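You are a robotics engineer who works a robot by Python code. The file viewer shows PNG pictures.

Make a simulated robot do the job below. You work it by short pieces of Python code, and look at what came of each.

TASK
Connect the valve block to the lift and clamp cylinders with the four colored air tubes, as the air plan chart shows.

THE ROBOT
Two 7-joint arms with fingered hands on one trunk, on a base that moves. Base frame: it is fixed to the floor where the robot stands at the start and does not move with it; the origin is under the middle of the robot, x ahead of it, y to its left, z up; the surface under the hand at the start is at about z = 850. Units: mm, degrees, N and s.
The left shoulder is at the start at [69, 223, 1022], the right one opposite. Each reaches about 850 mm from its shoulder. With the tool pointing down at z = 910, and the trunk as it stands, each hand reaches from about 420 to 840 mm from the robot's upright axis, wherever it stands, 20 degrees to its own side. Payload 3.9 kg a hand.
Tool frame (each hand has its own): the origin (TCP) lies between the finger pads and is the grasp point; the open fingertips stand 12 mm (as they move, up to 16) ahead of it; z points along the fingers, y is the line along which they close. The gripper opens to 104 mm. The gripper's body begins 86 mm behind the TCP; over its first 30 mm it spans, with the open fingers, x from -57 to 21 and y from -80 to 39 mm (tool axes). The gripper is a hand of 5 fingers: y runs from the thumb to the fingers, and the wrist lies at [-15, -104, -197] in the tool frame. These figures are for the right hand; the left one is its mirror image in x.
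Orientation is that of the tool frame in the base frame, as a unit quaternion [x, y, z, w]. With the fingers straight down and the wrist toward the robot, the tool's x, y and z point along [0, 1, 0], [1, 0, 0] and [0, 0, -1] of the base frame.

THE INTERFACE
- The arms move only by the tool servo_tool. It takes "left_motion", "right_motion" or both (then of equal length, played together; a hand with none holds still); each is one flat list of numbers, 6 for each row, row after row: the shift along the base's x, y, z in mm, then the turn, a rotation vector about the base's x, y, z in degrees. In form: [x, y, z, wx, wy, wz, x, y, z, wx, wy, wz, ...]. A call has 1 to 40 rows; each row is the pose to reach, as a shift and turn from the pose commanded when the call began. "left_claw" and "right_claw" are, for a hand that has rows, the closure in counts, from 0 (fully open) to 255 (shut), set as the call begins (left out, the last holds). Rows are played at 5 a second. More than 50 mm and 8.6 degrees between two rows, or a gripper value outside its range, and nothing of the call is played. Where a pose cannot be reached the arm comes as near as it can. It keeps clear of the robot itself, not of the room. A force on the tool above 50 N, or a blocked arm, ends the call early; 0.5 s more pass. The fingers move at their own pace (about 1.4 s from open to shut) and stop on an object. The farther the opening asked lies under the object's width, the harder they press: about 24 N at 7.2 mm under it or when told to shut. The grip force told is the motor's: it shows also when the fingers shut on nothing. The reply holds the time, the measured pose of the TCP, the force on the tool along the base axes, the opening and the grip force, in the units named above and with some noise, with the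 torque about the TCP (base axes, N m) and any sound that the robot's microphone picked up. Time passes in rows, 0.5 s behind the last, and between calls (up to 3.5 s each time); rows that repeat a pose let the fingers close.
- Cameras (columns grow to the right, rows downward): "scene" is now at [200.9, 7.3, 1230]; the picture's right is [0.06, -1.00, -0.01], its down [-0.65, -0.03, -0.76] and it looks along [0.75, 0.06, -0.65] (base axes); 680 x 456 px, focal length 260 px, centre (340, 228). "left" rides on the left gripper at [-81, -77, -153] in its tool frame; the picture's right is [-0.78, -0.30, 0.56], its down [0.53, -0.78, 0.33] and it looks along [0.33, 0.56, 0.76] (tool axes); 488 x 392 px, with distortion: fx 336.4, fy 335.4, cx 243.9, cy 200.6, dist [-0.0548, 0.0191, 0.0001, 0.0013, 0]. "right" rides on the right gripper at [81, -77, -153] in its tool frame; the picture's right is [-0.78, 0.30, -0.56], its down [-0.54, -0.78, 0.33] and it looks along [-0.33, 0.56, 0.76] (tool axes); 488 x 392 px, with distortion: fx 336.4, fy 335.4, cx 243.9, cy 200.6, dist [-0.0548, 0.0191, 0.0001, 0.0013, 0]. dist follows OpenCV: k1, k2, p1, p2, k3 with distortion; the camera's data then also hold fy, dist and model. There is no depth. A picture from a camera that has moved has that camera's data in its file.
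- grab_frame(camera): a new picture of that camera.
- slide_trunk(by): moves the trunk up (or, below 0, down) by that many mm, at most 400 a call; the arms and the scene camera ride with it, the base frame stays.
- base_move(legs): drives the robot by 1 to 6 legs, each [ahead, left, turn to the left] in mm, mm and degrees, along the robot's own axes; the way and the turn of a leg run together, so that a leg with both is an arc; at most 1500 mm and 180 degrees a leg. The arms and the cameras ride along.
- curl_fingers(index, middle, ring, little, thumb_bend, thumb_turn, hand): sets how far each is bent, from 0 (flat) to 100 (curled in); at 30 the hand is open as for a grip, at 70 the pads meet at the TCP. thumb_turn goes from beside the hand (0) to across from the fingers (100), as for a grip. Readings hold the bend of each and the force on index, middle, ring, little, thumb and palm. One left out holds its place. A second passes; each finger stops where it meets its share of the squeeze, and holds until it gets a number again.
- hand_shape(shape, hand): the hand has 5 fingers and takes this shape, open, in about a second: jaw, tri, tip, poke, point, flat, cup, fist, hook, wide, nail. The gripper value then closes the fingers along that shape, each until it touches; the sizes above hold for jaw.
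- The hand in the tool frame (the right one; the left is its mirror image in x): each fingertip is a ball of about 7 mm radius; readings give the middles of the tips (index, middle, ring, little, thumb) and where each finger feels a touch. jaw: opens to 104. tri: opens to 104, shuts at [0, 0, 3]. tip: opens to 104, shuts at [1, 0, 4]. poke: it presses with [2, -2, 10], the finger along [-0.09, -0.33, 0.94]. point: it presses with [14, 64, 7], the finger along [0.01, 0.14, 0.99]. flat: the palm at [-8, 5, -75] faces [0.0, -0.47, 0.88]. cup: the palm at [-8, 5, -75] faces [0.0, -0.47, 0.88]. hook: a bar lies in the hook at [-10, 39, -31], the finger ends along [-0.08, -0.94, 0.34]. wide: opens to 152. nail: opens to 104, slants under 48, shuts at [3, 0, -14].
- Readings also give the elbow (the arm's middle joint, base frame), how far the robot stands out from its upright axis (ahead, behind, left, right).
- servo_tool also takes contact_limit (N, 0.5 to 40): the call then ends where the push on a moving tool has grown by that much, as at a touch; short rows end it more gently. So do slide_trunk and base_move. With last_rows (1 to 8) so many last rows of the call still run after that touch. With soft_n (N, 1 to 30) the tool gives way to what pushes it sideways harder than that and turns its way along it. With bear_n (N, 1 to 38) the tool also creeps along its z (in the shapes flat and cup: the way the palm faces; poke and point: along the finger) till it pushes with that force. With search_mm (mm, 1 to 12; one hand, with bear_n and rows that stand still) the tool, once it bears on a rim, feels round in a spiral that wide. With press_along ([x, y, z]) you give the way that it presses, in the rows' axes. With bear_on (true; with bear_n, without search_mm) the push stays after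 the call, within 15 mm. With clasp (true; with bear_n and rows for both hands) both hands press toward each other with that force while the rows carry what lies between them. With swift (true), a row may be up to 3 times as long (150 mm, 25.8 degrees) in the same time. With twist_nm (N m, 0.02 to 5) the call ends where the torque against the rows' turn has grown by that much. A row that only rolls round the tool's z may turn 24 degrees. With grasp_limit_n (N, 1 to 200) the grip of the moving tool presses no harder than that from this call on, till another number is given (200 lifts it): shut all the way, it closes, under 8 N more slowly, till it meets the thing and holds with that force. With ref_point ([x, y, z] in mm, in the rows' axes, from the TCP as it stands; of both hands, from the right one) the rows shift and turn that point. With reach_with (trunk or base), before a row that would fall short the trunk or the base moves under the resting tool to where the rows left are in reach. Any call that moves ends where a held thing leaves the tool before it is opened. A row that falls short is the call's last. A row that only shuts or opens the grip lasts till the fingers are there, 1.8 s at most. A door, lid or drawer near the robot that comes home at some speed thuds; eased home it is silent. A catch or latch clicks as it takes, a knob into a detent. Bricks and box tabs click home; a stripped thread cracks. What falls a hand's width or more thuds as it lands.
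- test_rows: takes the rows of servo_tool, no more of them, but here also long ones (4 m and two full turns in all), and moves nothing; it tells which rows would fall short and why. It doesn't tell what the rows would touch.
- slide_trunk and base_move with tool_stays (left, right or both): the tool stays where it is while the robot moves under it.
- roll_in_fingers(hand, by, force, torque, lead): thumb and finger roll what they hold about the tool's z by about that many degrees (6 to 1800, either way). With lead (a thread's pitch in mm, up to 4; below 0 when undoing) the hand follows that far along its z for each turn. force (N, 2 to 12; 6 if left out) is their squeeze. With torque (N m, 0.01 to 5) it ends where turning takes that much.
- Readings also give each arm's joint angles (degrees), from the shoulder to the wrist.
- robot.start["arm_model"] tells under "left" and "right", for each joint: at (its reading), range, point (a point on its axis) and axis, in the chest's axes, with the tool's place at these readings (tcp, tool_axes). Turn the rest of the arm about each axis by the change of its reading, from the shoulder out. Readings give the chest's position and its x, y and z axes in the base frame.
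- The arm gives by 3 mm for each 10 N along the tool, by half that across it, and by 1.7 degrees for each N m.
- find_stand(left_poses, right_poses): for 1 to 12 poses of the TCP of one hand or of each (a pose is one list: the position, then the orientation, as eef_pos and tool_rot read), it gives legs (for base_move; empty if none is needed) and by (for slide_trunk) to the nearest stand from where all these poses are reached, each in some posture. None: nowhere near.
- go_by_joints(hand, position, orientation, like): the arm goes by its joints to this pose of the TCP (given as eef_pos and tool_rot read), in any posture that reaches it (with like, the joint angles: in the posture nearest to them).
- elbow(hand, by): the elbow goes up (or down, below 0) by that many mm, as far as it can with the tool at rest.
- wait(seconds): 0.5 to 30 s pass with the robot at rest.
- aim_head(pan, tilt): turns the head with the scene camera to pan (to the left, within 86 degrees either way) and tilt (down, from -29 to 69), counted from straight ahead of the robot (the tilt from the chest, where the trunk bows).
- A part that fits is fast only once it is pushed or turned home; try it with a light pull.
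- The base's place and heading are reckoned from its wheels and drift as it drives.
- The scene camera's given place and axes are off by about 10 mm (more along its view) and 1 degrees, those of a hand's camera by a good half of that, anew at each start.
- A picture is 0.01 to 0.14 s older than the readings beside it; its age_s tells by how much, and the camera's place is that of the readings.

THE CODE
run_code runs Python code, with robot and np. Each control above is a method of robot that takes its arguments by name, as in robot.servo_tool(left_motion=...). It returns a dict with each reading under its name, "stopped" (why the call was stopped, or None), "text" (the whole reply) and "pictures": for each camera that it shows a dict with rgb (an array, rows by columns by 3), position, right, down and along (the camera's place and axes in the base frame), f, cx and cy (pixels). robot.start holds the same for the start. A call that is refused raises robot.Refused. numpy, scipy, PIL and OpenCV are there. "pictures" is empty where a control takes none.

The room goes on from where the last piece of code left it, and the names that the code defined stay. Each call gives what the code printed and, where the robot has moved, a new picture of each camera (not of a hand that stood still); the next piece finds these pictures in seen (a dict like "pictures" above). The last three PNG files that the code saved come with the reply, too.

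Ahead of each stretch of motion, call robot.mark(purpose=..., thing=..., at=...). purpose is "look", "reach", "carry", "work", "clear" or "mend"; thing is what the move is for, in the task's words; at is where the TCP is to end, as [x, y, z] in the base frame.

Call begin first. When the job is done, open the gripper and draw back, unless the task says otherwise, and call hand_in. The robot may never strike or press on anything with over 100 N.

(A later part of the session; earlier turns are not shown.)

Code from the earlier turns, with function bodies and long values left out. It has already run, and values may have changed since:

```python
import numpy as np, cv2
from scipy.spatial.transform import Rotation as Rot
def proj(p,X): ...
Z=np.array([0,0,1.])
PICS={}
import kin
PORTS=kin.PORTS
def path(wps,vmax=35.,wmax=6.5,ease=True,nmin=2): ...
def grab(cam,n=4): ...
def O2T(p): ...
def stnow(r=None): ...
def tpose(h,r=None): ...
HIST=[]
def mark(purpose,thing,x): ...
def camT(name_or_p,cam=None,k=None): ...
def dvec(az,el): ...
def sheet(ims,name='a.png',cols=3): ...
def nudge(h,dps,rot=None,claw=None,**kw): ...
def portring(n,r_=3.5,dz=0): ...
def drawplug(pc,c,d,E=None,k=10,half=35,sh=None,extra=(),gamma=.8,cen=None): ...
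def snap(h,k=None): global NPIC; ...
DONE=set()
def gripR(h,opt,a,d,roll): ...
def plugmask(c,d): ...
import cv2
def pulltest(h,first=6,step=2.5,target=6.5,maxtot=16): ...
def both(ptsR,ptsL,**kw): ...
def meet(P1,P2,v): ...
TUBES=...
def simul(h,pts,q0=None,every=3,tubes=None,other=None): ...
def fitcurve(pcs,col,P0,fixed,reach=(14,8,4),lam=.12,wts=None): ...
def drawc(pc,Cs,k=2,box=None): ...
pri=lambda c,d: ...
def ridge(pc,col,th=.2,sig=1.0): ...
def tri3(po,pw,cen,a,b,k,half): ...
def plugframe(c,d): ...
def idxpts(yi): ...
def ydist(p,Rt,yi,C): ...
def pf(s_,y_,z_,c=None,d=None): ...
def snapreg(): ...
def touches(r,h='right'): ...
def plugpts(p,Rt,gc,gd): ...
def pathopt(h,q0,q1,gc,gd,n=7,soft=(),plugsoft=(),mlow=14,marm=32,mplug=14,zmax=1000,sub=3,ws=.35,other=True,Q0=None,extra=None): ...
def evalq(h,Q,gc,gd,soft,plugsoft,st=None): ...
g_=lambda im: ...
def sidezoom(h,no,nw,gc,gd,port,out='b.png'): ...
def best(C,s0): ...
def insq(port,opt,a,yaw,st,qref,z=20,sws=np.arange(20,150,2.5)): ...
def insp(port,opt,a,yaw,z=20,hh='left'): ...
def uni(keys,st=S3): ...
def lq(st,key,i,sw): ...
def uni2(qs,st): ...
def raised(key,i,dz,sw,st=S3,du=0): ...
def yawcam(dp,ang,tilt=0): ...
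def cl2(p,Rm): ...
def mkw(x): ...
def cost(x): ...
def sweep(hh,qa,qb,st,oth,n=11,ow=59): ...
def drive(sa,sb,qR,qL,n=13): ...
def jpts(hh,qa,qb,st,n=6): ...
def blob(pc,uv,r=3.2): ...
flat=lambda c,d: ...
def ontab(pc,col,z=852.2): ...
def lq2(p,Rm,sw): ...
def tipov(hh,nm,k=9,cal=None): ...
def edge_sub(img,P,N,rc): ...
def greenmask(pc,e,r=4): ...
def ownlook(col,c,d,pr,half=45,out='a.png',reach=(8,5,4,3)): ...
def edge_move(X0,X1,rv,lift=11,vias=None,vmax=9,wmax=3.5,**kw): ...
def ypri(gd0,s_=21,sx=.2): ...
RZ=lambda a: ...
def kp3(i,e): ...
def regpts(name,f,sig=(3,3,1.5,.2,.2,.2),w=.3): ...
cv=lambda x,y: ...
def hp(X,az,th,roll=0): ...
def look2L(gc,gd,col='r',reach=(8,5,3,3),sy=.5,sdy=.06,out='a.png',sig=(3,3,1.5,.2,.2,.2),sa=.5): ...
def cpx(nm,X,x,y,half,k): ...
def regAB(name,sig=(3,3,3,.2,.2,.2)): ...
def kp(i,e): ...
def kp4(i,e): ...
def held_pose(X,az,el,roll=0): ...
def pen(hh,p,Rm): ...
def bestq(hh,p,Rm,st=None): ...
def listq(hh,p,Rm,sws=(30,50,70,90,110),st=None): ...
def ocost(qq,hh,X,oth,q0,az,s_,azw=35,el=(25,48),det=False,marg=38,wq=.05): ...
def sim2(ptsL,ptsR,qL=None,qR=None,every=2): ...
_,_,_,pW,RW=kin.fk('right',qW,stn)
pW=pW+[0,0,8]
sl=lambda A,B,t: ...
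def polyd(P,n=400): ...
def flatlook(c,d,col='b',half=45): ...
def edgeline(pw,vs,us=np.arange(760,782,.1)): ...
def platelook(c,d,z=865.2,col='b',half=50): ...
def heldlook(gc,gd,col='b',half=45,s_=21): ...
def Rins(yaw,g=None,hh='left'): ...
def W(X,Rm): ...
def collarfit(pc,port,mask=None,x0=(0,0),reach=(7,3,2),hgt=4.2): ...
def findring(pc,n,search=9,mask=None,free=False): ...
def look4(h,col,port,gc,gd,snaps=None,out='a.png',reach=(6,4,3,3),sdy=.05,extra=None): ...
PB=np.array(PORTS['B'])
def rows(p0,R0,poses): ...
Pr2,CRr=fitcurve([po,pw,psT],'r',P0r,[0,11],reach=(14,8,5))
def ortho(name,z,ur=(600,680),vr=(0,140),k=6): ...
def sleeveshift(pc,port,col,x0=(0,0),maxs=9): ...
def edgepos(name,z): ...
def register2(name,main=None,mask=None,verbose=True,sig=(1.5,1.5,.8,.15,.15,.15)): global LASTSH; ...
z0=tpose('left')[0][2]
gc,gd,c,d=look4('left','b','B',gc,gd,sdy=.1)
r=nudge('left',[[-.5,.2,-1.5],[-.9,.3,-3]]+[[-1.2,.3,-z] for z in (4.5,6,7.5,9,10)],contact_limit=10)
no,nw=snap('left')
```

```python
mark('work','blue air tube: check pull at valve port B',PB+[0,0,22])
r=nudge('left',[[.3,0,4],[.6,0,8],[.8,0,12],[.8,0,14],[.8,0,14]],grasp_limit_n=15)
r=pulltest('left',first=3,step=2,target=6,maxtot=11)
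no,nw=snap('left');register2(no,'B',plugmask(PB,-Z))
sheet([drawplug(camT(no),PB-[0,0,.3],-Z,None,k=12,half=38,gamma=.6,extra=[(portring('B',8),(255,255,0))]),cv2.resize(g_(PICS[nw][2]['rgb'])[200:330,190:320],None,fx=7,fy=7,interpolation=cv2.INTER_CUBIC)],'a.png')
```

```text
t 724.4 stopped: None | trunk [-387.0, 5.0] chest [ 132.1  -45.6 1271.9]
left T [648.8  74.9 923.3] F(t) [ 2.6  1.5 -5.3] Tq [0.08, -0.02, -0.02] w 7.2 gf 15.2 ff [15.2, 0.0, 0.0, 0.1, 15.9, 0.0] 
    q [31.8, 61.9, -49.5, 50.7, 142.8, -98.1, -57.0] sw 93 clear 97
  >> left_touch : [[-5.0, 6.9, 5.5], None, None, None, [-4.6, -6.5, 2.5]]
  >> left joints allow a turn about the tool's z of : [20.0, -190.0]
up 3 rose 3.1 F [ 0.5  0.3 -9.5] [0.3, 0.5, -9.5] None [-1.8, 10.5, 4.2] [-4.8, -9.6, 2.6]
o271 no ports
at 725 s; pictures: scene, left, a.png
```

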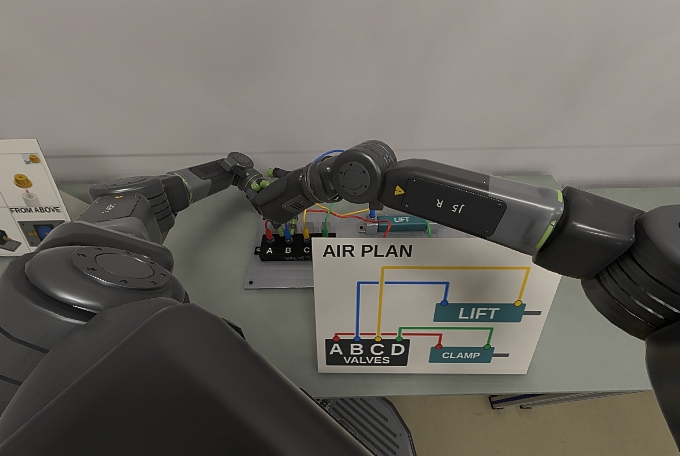

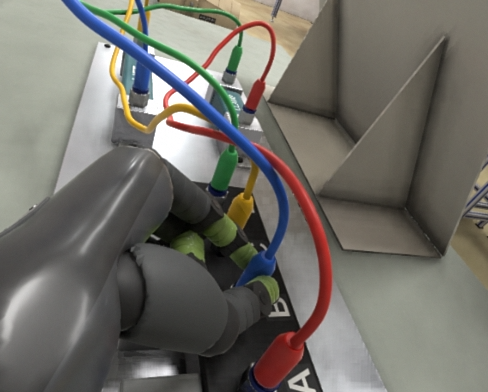

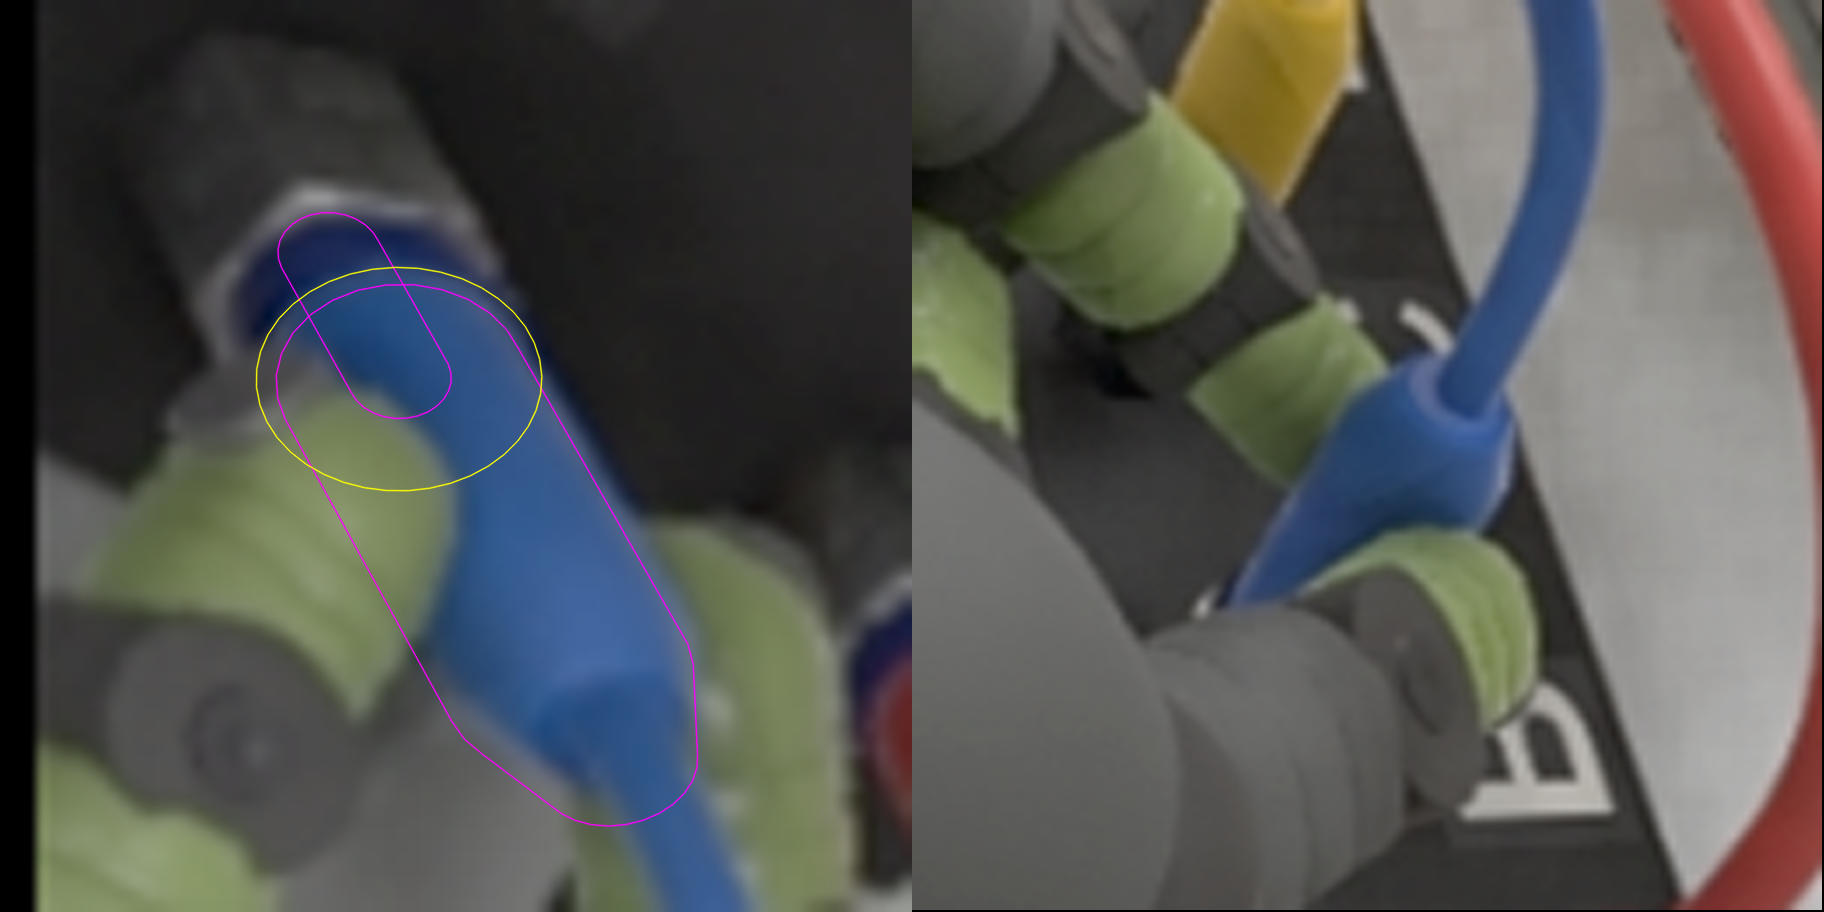

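```python
DONE.add('B')
po,pw=camT(no),camT(nw);psT=camT(grab('scene',6),'scene')
P0b=np.array([[644.2,74.9,940],[646,70,985],[670,45,1025],[715,10,1040],[760,-35,1045],[770,-85,1040],[745,-125,1015],[715,-145,980],[709.4,-148.3,950]],float)
Pb,CB=fitcurve([po,pw,psT],'b',P0b,[0,8],reach=(30,18,10,5));print(Pb.round().tolist(),np.linalg.norm(np.diff(CB,axis=0),axis=1).sum())
Pr3,CRr=fitcurve([po,pw,psT],'r',Pr2+np.array([0,0,-15,-25,-20,-10,0,0,0,0,0,0])[:,None]*[1,0,0],[0,11],reach=(14,8,5));print(Pr3.round().tolist())
Cs=[(CB,(255,255,255)),(CRr,(0,255,255))]
sheet([drawc(pw,Cs,k=2),drawc(po,Cs,k=2)],'b.png',cols=2);sheet([drawc(psT,Cs,k=5,box=(200,120,480,270))],'a.png')
```

```text
[[644.0, 75.0, 940.0], [647.0, 71.0, 969.0], [666.0, 59.0, 992.0], [712.0, 48.0, 1014.0], [722.0, 52.0, 1025.0], [732.0, 25.0, 1036.0], [766.0, -20.0, 1025.0], [762.0, -79.0, 995.0], [709.0, -148.0, 950.0]] 388.30507906940045
[[643.0, 121.0, 940.0], [642.0, 119.0, 943.0], [643.0, 111.0, 976.0], [655.0, 77.0, 993.0], [666.0, 27.0, 981.0], [698.0, -27.0, 956.0], [675.0, -59.0, 952.0], [693.0, -98.0, 932.0], [664.0, -147.0, 946.0], [634.0, -173.0, 985.0], [603.0, -170.0, 1004.0], [590.0, -160.0, 950.0]]
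at 725 s; pictures: b.png, a.png
```

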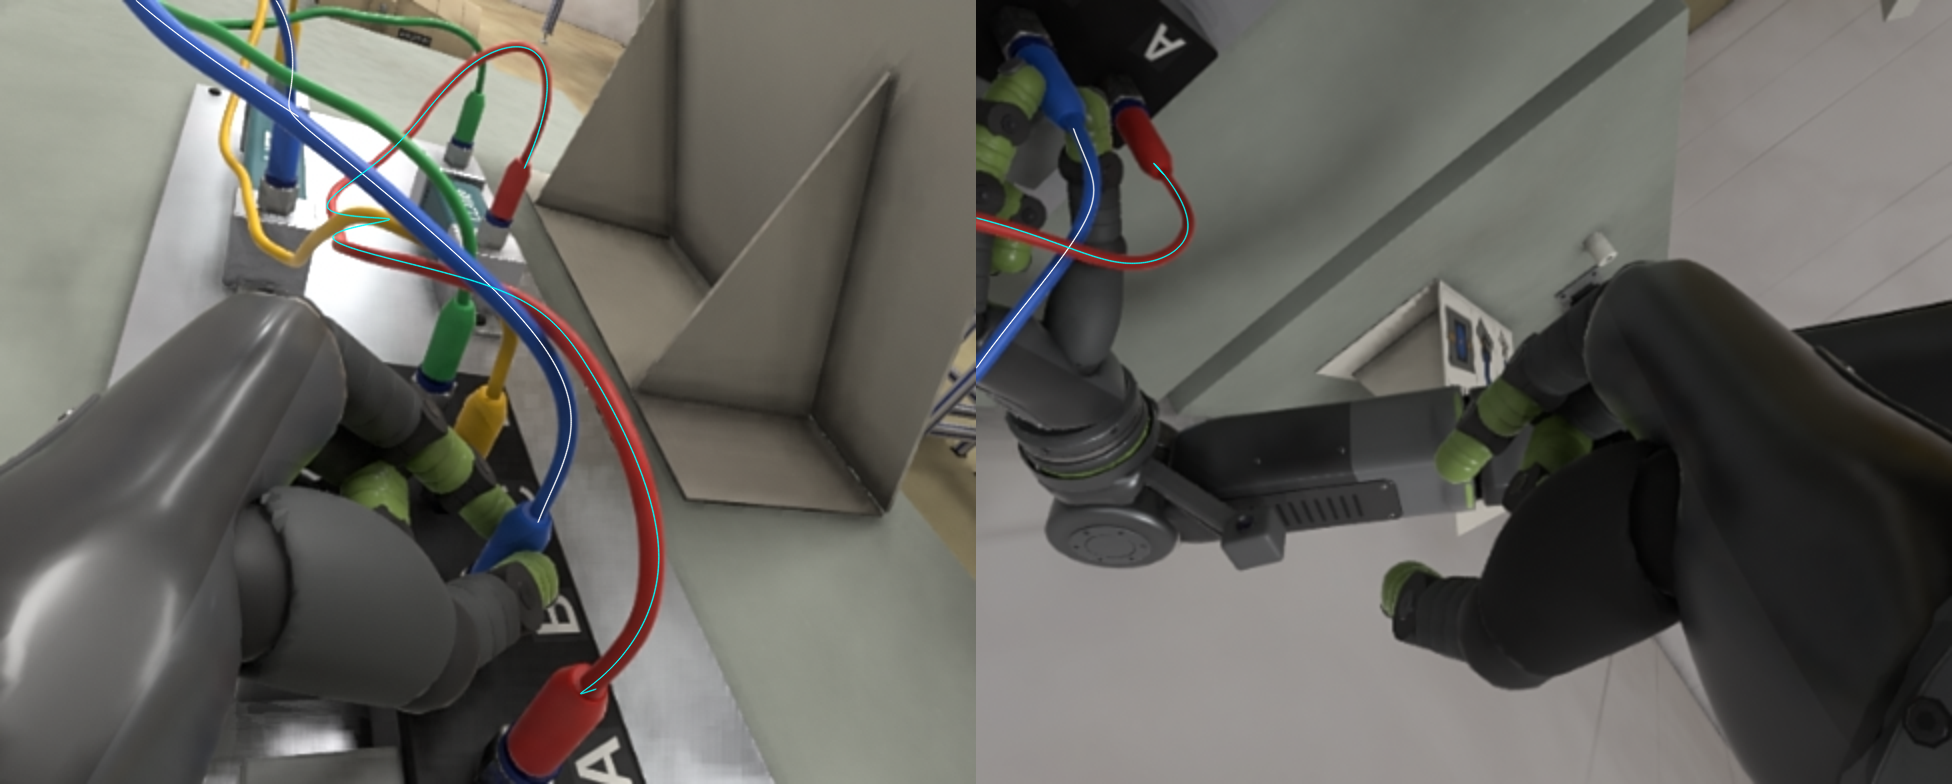

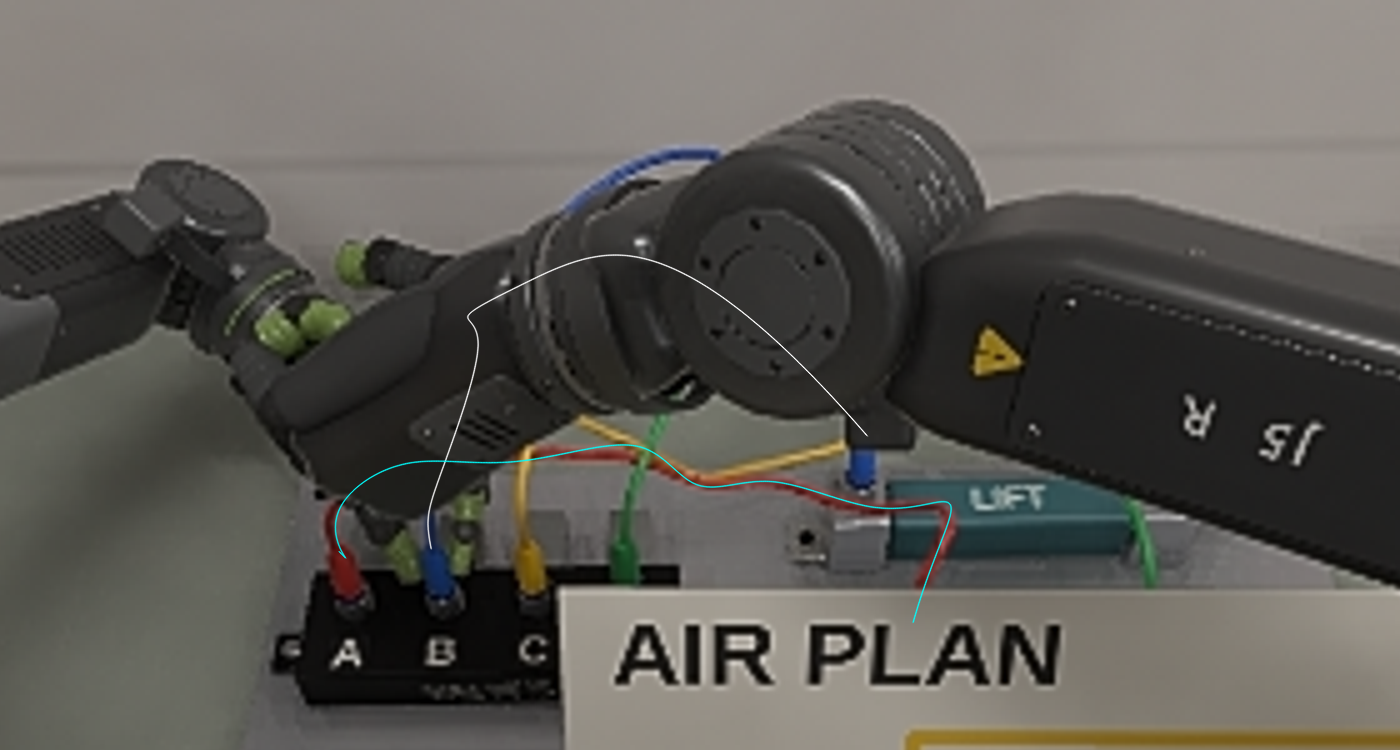

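```python
TUBES['b']=polyd([[644,75,940],[647,71,969],[666,59,992],[712,45,1018],[780,10,1050],[805,-50,1052],[770,-115,1020],[720,-143,985],[709.4,-148.3,950]],60)
TUBES['r']=polyd([[643,121,940],[643,111,976],[655,77,993],[666,27,981],[698,-27,956],[693,-98,932],[664,-147,946],[634,-173,985],[603,-170,1004],[590,-160,950]],60)
stn=stnow();pl1,Rl1=tpose('left');pl1=pl1+[0,0,-2];pr_,Rr_=tpose('right')
qE=np.array([-5,50,0,105,35,-55,30.]);_,_,_,pE,RE=kin.fk('left',qE,stn);print(pE,RE.round(2))
RE=gripR('left','b',25,dvec(80,0),0);pE=np.array([640,270,1050.])
def leftout(pl1,Rl1): return [(pl1,Rl1),(pl1+[24,6,11],Rl1),(np.array([694,108,948.]),RZ(6)@Rl1),(np.array([702,165,975.]),sl(RZ(6)@Rl1,RE,.15)),(np.array([685,235,1020.]),sl(RZ(6)@Rl1,RE,.55)),(pE,RE)]
ptsL=path(leftout(pl1,Rl1),vmax=20,wmax=6.5)
ptsR=path([(pr_,Rr_),(pr_+[6,-35,24],sl(Rr_,RW,.1)),(np.array([622,-130,1168.]),sl(Rr_,RW,.55)),(pW+[0,0,8],RW)],vmax=24)
print(len(ptsL),len(ptsR));sim2(ptsL,ptsR,every=2);
```

```text
[755.1  25.7 884.2] [[ 0.4  0.9  0. ]
 [ 0.9 -0.4 -0.1]
 [-0.1  0.1 -1. ]]
23 18
L xyz q sw big low soft | R xyz q big soft gap
[655, 76, 928] [34, 61, -50, 48, 142, -100, -57] [91, 88, 10, 14] | [606, 68, 1134] [87, -13, -92, 83, -73, 29, 42] [36, 125, 103]
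[683, 91, 941] [40, 58, -50, 37, 140, -106, -58] [88, 66, 33, 36] | [612, 32, 1153] [89, -9, -91, 86, -73, 30, 43] [36, 137, 120]
[697, 123, 955] [37, 64, -49, 40, 142, -102, -56] [91, 71, 47, 53] | [615, -12, 1160] [90, -3, -91, 89, -73, 31, 43] [42, 147, 171]
[702, 157, 971] [31, 75, -48, 51, 145, -93, -54] [99, 88, 67, 70] | [618, -56, 1165] [91, 3, -90, 92, -73, 32, 41] [45, 164, 221]
[701, 184, 986] [25, 89, -51, 66, 152, -78, -54] [112, 121, 85, 86] | [620, -101, 1168] [90, 9, -89, 94, -73, 33, 39] [47, 145, 255]
[696, 207, 1000] [24, 102, -57, 79, 156, -62, -54] [123, 160, 103, 103] | [623, -146, 1168] [90, 14, -88, 95, -72, 35, 35] [48, 130, 285]
[690, 225, 1013] [24, 112, -62, 92, 156, -46, -51] [130, 177, 120, 119] | [627, -191, 1168] [89, 19, -88, 95, -71, 36, 32] [48, 126, 317]
[683, 239, 1023] [20, 122, -63, 104, 153, -30, -45] [137, 195, 133, 132] | [630, -235, 1166] [88, 23, -87, 94, -70, 37, 27] [48, 135, 330]
[673, 251, 1032] [12, 131, -62, 115, 151, -12, -38] [148, 215, 145, 143] | [633, -273, 1163] [87, 26, -85, 92, -70, 38, 23] [47, 146, 330]
[662, 261, 1040] [-1, 141, -60, 125, 156, 7, -35] [163, 192, 155, 152] | [634, -281, 1163] [86, 26, -85, 92, -69, 38, 22] [46, 145, 330]
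[648, 268, 1047] [-13, 149, -58, 135, 166, 27, -35] [176, 161, 163, 159] | [634, -281, 1163] [86, 26, -85, 92, -69, 38, 22] [46, 145, 330]
[640, 270, 1050] [-19, 152, -56, 139, 173, 37, -35] [-179, 144, 166, 161] | [634, -281, 1163] [86, 26, -85, 92, -69, 38, 22] [46, 145, 330]
[640, 270, 1050] [-19, 152, -56, 139, 173, 37, -35] [-179, 144, 166, 161] | [634, -281, 1163] [86, 26, -85, 92, -69, 38, 22] [46, 145, 330]
at 725 s; pictures: none, as the robot has not moved
```

```python
def leftout(pl1,Rl1): return [(pl1,Rl1),(pl1+[24,6,11],Rl1),(np.array([692,108,948.]),RZ(6)@Rl1),(np.array([700,160,980.]),RZ(12)@Rl1),(np.array([690,205,1055.]),RZ(16)@Rl1)]
ptsL=path(leftout(pl1,Rl1),vmax=17,wmax=6.5)
print(len(ptsL),len(ptsR));qL1,qR1=sim2(ptsL,ptsR,every=2)
for pE,az,a in (([620,250,1080],70,20),([600,260,1070],40,30),([640,240,1080],90,10)):
    RE=gripR('left','b',a,dvec(az,0),0);pE=np.array(pE,float)
    for sw in (60,85):
        o=kin.ik('left',pE,RE,stn,[sw])
        if o is None: print(None);continue
        Q=o[0].reshape(-1,7);qE=Q[np.linalg.norm(Q-[0,60,-20,110,50,-70,20],axis=1).argmin()];print(pE,az,a,sw,qE.round())
RE=Rot.from_rotvec([0,np.radians(-35),0]).as_matrix()@gripR('left','b',10,dvec(75,0),0)
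for pE in ([680,260,1090],[650,280,1080]):
  for sw in (50,75):
    Q=kin.ik('left',np.array(pE,float),RE,stn,[sw])[0].reshape(-1,7);qE=Q[np.linalg.norm(Q-[0,60,-20,110,50,-70,20],axis=1).argmin()];print(pE,sw,qE.round(),RE[:,2].round(2))
```

```text
15 18
L xyz q sw big low soft | R xyz q big soft gap
[654, 76, 927] [34, 61, -50, 48, 142, -100, -57] [91, 90, 9, 13] | [606, 68, 1134] [87, -13, -92, 83, -73, 29, 42] [36, 125, 104]
[678, 87, 939] [39, 59, -50, 39, 140, -105, -57] [88, 69, 30, 33] | [612, 32, 1153] [89, -9, -91, 86, -73, 30, 43] [36, 137, 121]
[693, 113, 950] [39, 60, -49, 35, 142, -106, -57] [89, 67, 41, 47] | [615, -12, 1160] [90, -3, -91, 89, -73, 31, 43] [42, 147, 161]
[699, 140, 965] [38, 64, -48, 34, 144, -108, -57] [91, 70, 58, 61] | [618, -56, 1165] [91, 3, -90, 92, -73, 32, 41] [45, 164, 204]
[700, 165, 986] [35, 68, -46, 36, 147, -108, -56] [93, 77, 76, 76] | [620, -101, 1168] [90, 9, -89, 94, -73, 33, 39] [47, 145, 247]
[698, 185, 1011] [32, 73, -45, 39, 151, -108, -54] [96, 83, 99, 94] | [623, -146, 1168] [90, 14, -88, 95, -72, 35, 35] [48, 130, 285]
[693, 200, 1039] [29, 78, -45, 44, 156, -107, -53] [100, 92, 123, 115] | [627, -191, 1168] [89, 19, -88, 95, -71, 36, 32] [48, 126, 317]
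[690, 205, 1055] [27, 82, -45, 48, 159, -106, -52] [103, 98, 136, 126] | [630, -235, 1166] [88, 23, -87, 94, -70, 37, 27] [48, 135, 330]
[690, 205, 1055] [27, 82, -45, 48, 159, -106, -52] [103, 98, 136, 126] | [633, -273, 1163] [87, 26, -85, 92, -70, 38, 23] [47, 146, 330]
[690, 205, 1055] [27, 82, -45, 48, 159, -106, -52] [103, 98, 136, 126] | [634, -281, 1163] [86, 26, -85, 92, -69, 38, 22] [46, 145, 330]
[ 620.  250. 1080.] 70 20 60 [-51.  44.  74. 142.  52. -89.  10.]
[ 620.  250. 1080.] 70 20 85 [-83.  48.  87. 142.  56. -69.  24.]
[ 600.  260. 1070.] 40 30 60 [-56.  30.  80. 142.  69. -72. -34.]
[ 600.  260. 1070.] 40 30 85 [-82.  33.  83. 142.  70. -49. -24.]
[ 640.  240. 1080.] 90 10 60 [-46.  51.  68. 138.  49. -97.  34.]
[ 640.  240. 1080.] 90 10 85 [-83.  56.  88. 138.  56. -78.  49.]
[680, 260, 1090] 50 [-42.  23.  65. 140.  35. -51.   3.] [ 0.6  0.2 -0.8]
[680, 260, 1090] 75 [-65.  33.  65. 140.  19. -39.  34.] [ 0.6  0.2 -0.8]
[650, 280, 1080] 50 [-44.  15.  70. 140.  43. -47.  -7.] [ 0.6  0.2 -0.8]
[650, 280, 1080] 75 [-66.  24.  66. 140.  25. -33.  24.] [ 0.6  0.2 -0.8]
at 725 s; pictures: none, as the robot has not moved
```

```python
RE=gripR('left','b',25,dvec(80,0),0)
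def leftout(pl1,Rl1): return [(pl1,Rl1),(pl1+[24,6,11],Rl1),(np.array([692,108,948.]),RZ(6)@Rl1),(np.array([700,160,980.]),sl(RZ(8)@Rl1,RE,.07)),(np.array([695,195,1045.]),sl(RZ(10)@Rl1,RE,.16))]
ptsL=path(leftout(pl1,Rl1),vmax=17,wmax=6.5);o=simul('left',ptsL,every=0);print(o[-1,3:11]);assert o[:,12].min()>40 and o[:,13].min()>5
mark('clear','blue air tube at valve port B',[695,195,1045])
r=nudge('left',[[0,0,-4],[0,0,-5.5],[0,0,-5.5]],claw=184)
pl1,Rl1=tpose('left');pr_,Rr_=tpose('right')
ptsL=path(leftout(pl1,Rl1),vmax=17,wmax=6.5)
ptsR=path([(pr_,Rr_),(pr_+[6,-35,24],sl(Rr_,RW,.1)),(np.array([622,-130,1168.]),sl(Rr_,RW,.55)),(pW+[0,0,8],RW)],vmax=24)
r=both(ptsR+[ptsR[-1]],ptsL)
no,nw=snap('left');ps=grab('scene',8)
sheet([cv2.resize(g_(PICS[n][2]['rgb']),None,fx=2,fy=2,interpolation=cv2.INTER_CUBIC) for n in (nw,no)],'b.png',cols=2)
sheet([cv2.resize(g_(ps['rgb'])[140:300,230:480],None,fx=7,fy=7,interpolation=cv2.INTER_CUBIC)],'a.png')
```

```text
rows 14 min [65.9 67.9  9.  13.4 81. ] limit margin [ 91.9  55.9  96.9  33.7   7.1   8.8 114.4]
[ 25.9  91.1 -48.5  62.9 156.9 -88.1 -52.4 110.3]
t 726.0 stopped: None | trunk [-387.0, 5.0] chest [ 131.4  -48.  1271.3]
left T [648.4  72.8 922.4] F(t) [-0.5  0.1  0.4] Tq [0.01, 0.0, -0.01] w 25.6 gf 0.1 ff [0.0, 0.1, 0.1, 0.0, 0.0, 0.1] 
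    q [32.1, 61.1, -49.4, 49.5, 142.5, -98.7, -57.4] sw 92 clear 95
  >> left joints allow a turn about the tool's z of : [20.0, -190.0]
t 730.0 stopped: None | trunk [-387.0, 5.0] chest [ 129.5  -48.6 1271.7]
left T [ 692.9  198.1 1046.9] F(t) [-0.4  0.7  0.2] Tq [0.02, 0.02, 0.02] w 31.6 gf 0.2 ff [0.0, 0.0, 0.1, 0.0, 0.0, 0.0] 
    q [19.5, 91.8, -43.4, 62.7, 158.2, -88.4, -53.9] sw 112 clear 119
right T [ 632.4 -279.7 1164.7] F(t) [-0.5 -0.7 -0.2] Tq [-0.01, 0.03, -0.01] w 27.2 gf 0.1 ff [0.1, 0.1, 0.0, 0.1, 0.0, 0.0] 
    q [86.4, 26.1, -85.3, 92.6, -70.1, 38.1, 23.6] sw 86 clear 101
  >> left joints allow a turn about the tool's z of : [30.0, -180.0]
  >> right joints allow a turn about the tool's z of : [170.0, -130.0]
at 730 s; pictures: scene, right, left, b.png, a.png
```

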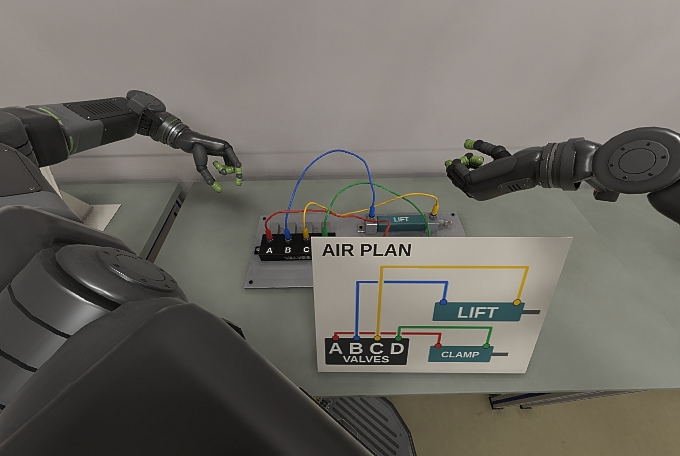

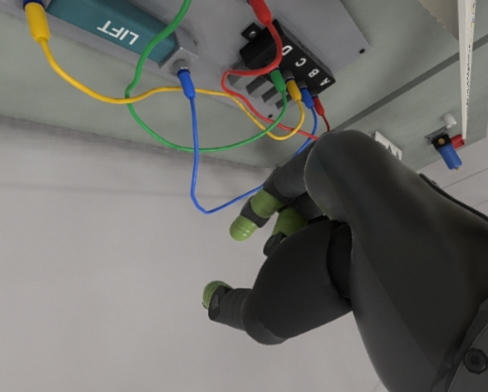

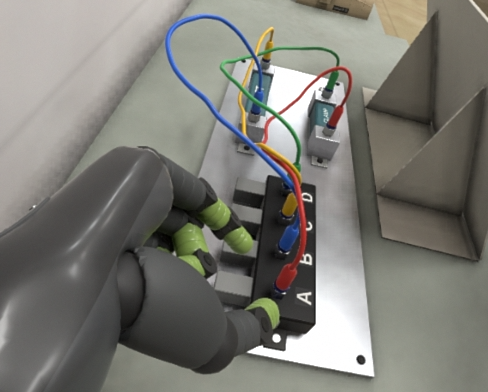

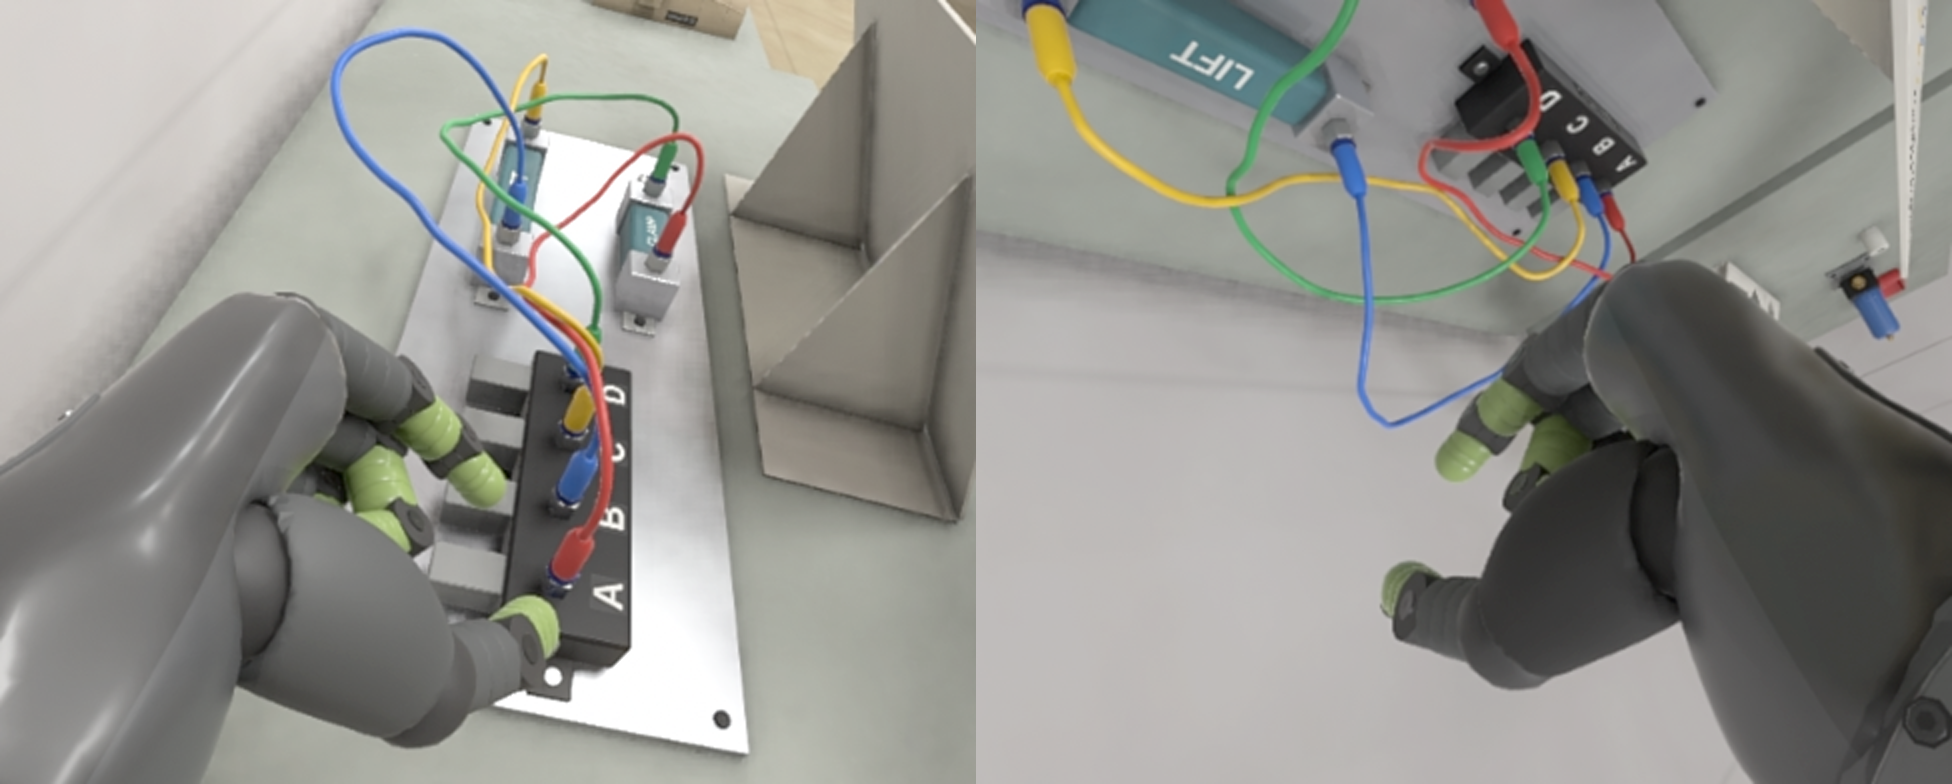

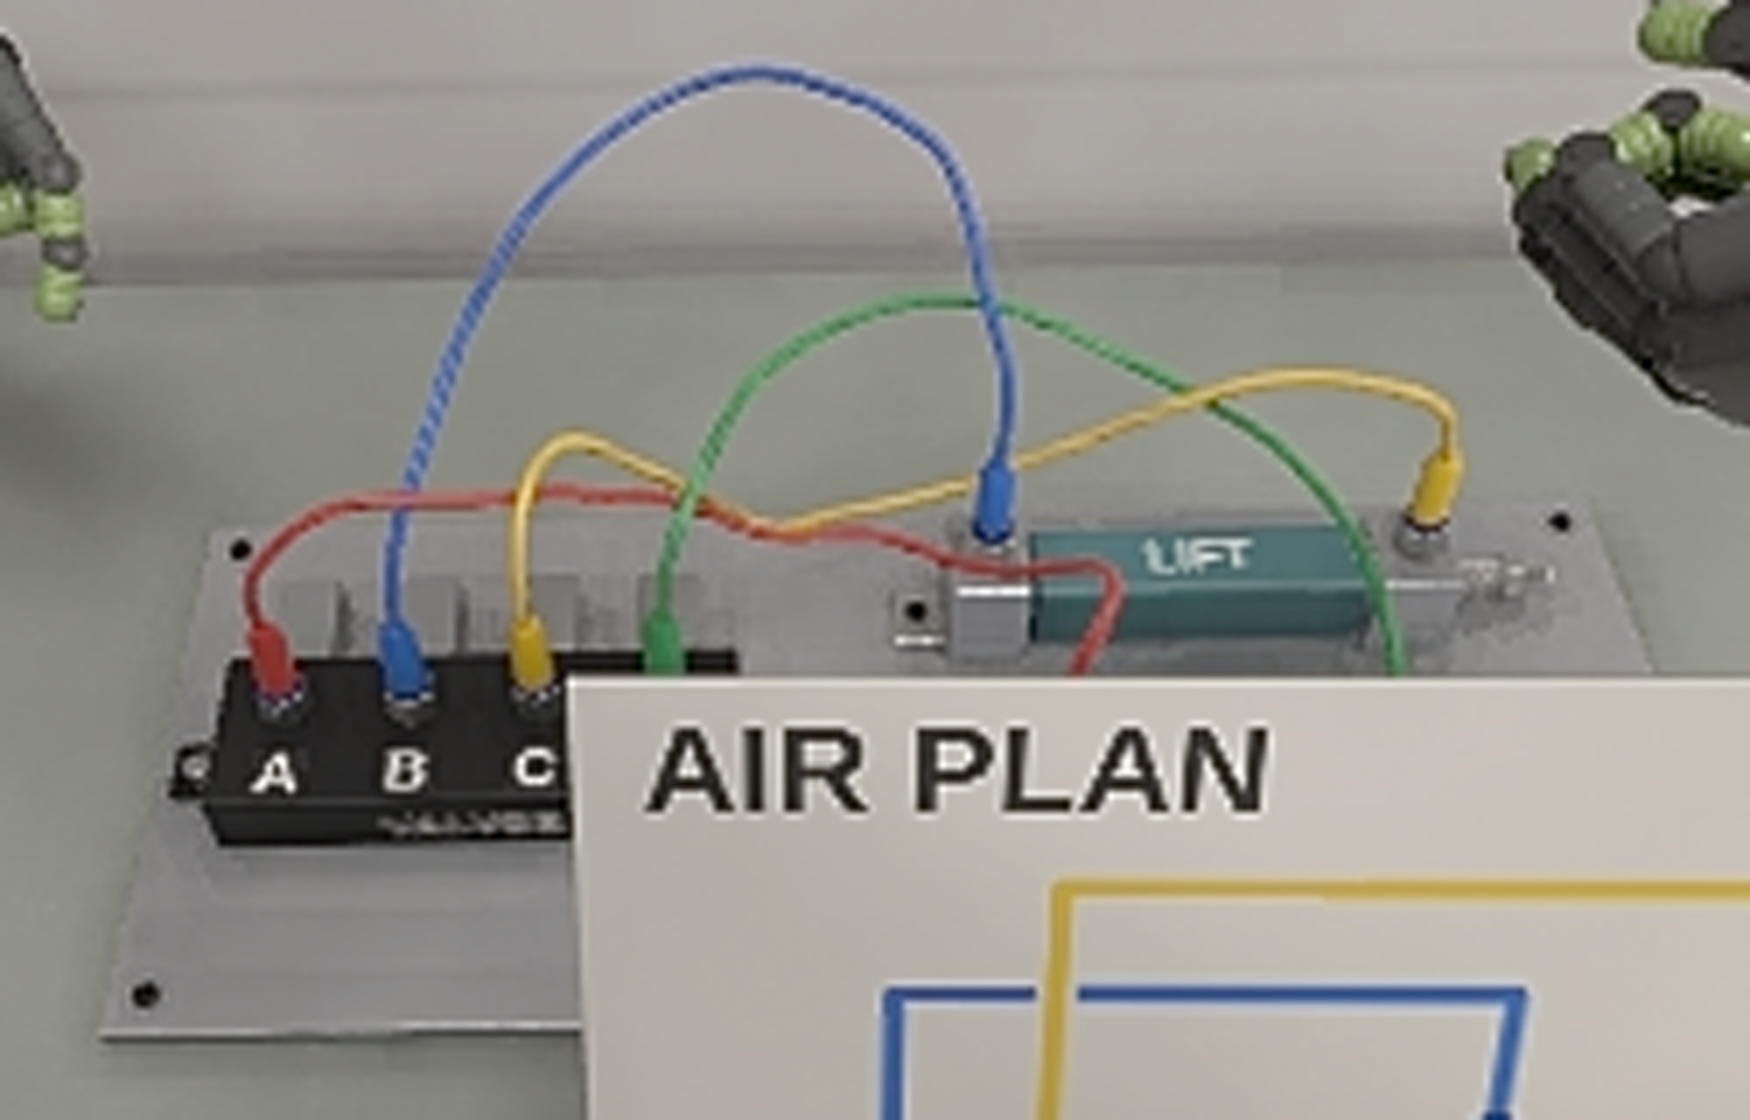

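```python
COL={'A':'r','B':'b','C':'y','D':'g','Lrear':'b','Lrod':'y','Crear':'r','Crod':'g'}
def crop2(name,port,half=20,k=11):
    pc=camT(name);X=np.array(PORTS[port])+[0,0,6];u,v=proj(pc,X)[0];up=proj(pc,X+[0,0,10])[0]-[u,v];up/=np.linalg.norm(up);rt=np.array([-up[1],up[0]])
    M=np.c_[rt/k,-up/k,np.array([u,v])-half*rt+half*up];im=cv2.warpAffine(pc['rgb'],M,(2*half*k,2*half*k),flags=cv2.INTER_LANCZOS4|cv2.WARP_INVERSE_MAP)
    im=(255*(im/255.)**.65).astype(np.uint8).copy();cv2.putText(im,port+' '+name,(5,24),0,.8,(255,255,255),2);return im
sheet([crop2(nw,p_) for p_ in ('A','B','C','Lrear','Lrod','Crear','Crod')]+[crop2(no,'D')]+[crop2(no,p_) for p_ in ('B','C','Lrear')]+[crop2('w264','Crod')],'a.png',cols=4)
```

```text
at 730 s; pictures: a.png
```

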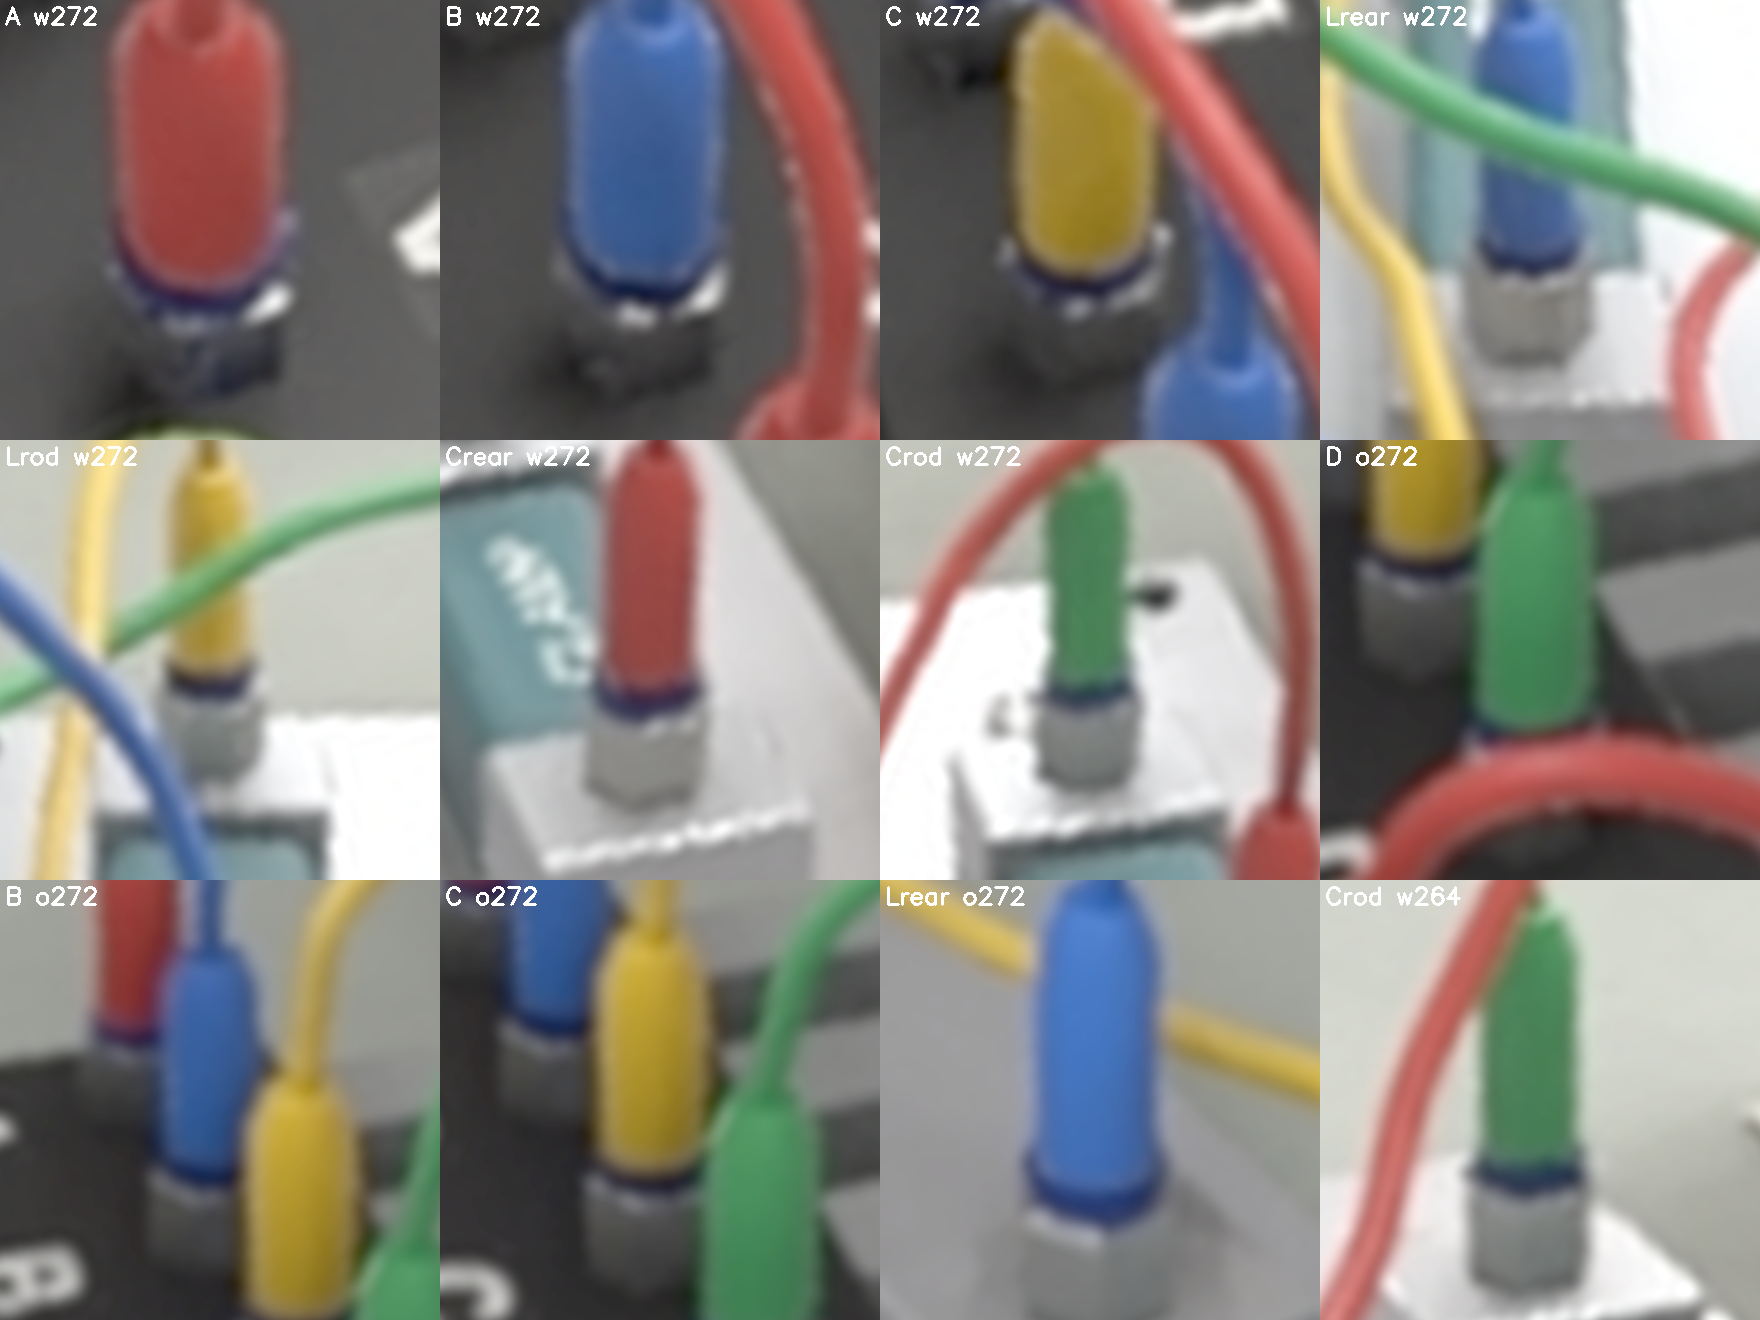

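```python
for i,x in enumerate(HIST):
    if x.get('heard'):
        o=[]
        for hh in ('left','right'):
            p=O2T(np.array(x[hh+'_eef_pos']));n_=min(PORTS,key=lambda k:np.linalg.norm(np.array(PORTS[k])+[0,0,20]-p));dd=np.linalg.norm(np.array(PORTS[n_])+[0,0,20]-p)
            if dd<60: o.append((hh,n_,round(dd),x[hh+'_ft_force'][2],'next Fz',[y[hh+'_ft_force'][2] for y in HIST[i+1:i+8]]))
        print(x['time_s'],x['heard'],o)
sheet([crop2(n_,'D',half=26,k=10) for n_ in ('w269','w270','w271')],'a.png',cols=3)
```

```text
47.8 snap [('right', 'Crod', 11, 20.9, 'next Fz', [2.4, 0.2, 0.2, -1.4, 21.4, 0.8, 0.0])]
50.6 pop [('right', 'Crod', 8, 2.4, 'next Fz', [0.2, 0.2, -1.4, 21.4, 0.8, 0.0, -0.2])]
70.8 snap [('right', 'Crod', 10, 15.6, 'next Fz', [3.4, 0.1, -3.1, -4.2, -4.3, -0.1, 0.0])]
78.2 pop [('right', 'Crod', 16, -0.1, 'next Fz', [0.0, -0.1, 0.4, -0.3, 0.1, -0.7, 0.2])]
154.4 snap [('right', 'Crod', 8, 18.6, 'next Fz', [18.8, -0.4, -0.1, 0.4, -5.9, -0.1, 0.5])]
229.4 snap [('right', 'Lrod', 11, 21.4, 'next Fz', [2.7, -0.6, -0.6, 0.8, -0.7, -0.4, -0.9])]
233.4 pop [('right', 'Lrod', 22, -0.6, 'next Fz', [0.8, -0.7, -0.4, -0.9, 11.1, 23.0, 1.9])]
245.0 snap [('right', 'Lrod', 11, 23.0, 'next Fz', [1.9, -0.3, 0.5, 2.5, 0.7, -1.2, 23.4])]
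248.0 pop [('right', 'Lrod', 21, 1.9, 'next Fz', [-0.3, 0.5, 2.5, 0.7, -1.2, 23.4, 2.2])]
262.6 snap [('right', 'Lrod', 11, 23.4, 'next Fz', [2.2, -7.2, -9.9, -3.2, 1.0, 0.0, 0.4])]
288.6 thud [('right', 'Crear', 23, 0.1, 'next Fz', [0.7, -0.6, -0.1, 0.0, 4.9, 2.7, 5.5])]
362.6 snap [('right', 'Crear', 13, 8.5, 'next Fz', [-0.2, -0.3, 0.4, -4.3, -6.5, -9.6, 0.3])]
417.6 snap [('right', 'C', 7, 17.9, 'next Fz', [4.7, 2.3, -1.7, -4.9, -8.8, -4.9, 0.4])]
537.0 snap [('right', 'D', 12, 16.3, 'next Fz', [3.4, -0.6, 0.5, 0.1, -2.6, -2.8, -3.0])]
615.3 snap [('left', 'A', 9, 20.1, 'next Fz', [-0.5, -3.7, -9.4, -0.5, -0.1, 0.5, 2.8])]
666.2 snap [('left', 'Lrear', 7, 18.8, 'next Fz', [1.3, -0.4, -4.4, -8.3, 0.3, 0.1, 0.8])]
722.9 snap [('left', 'B', 8, 18.7, 'next Fz', [-5.3, -9.5, 0.4, 0.2])]
at 730 s; pictures: a.png
```

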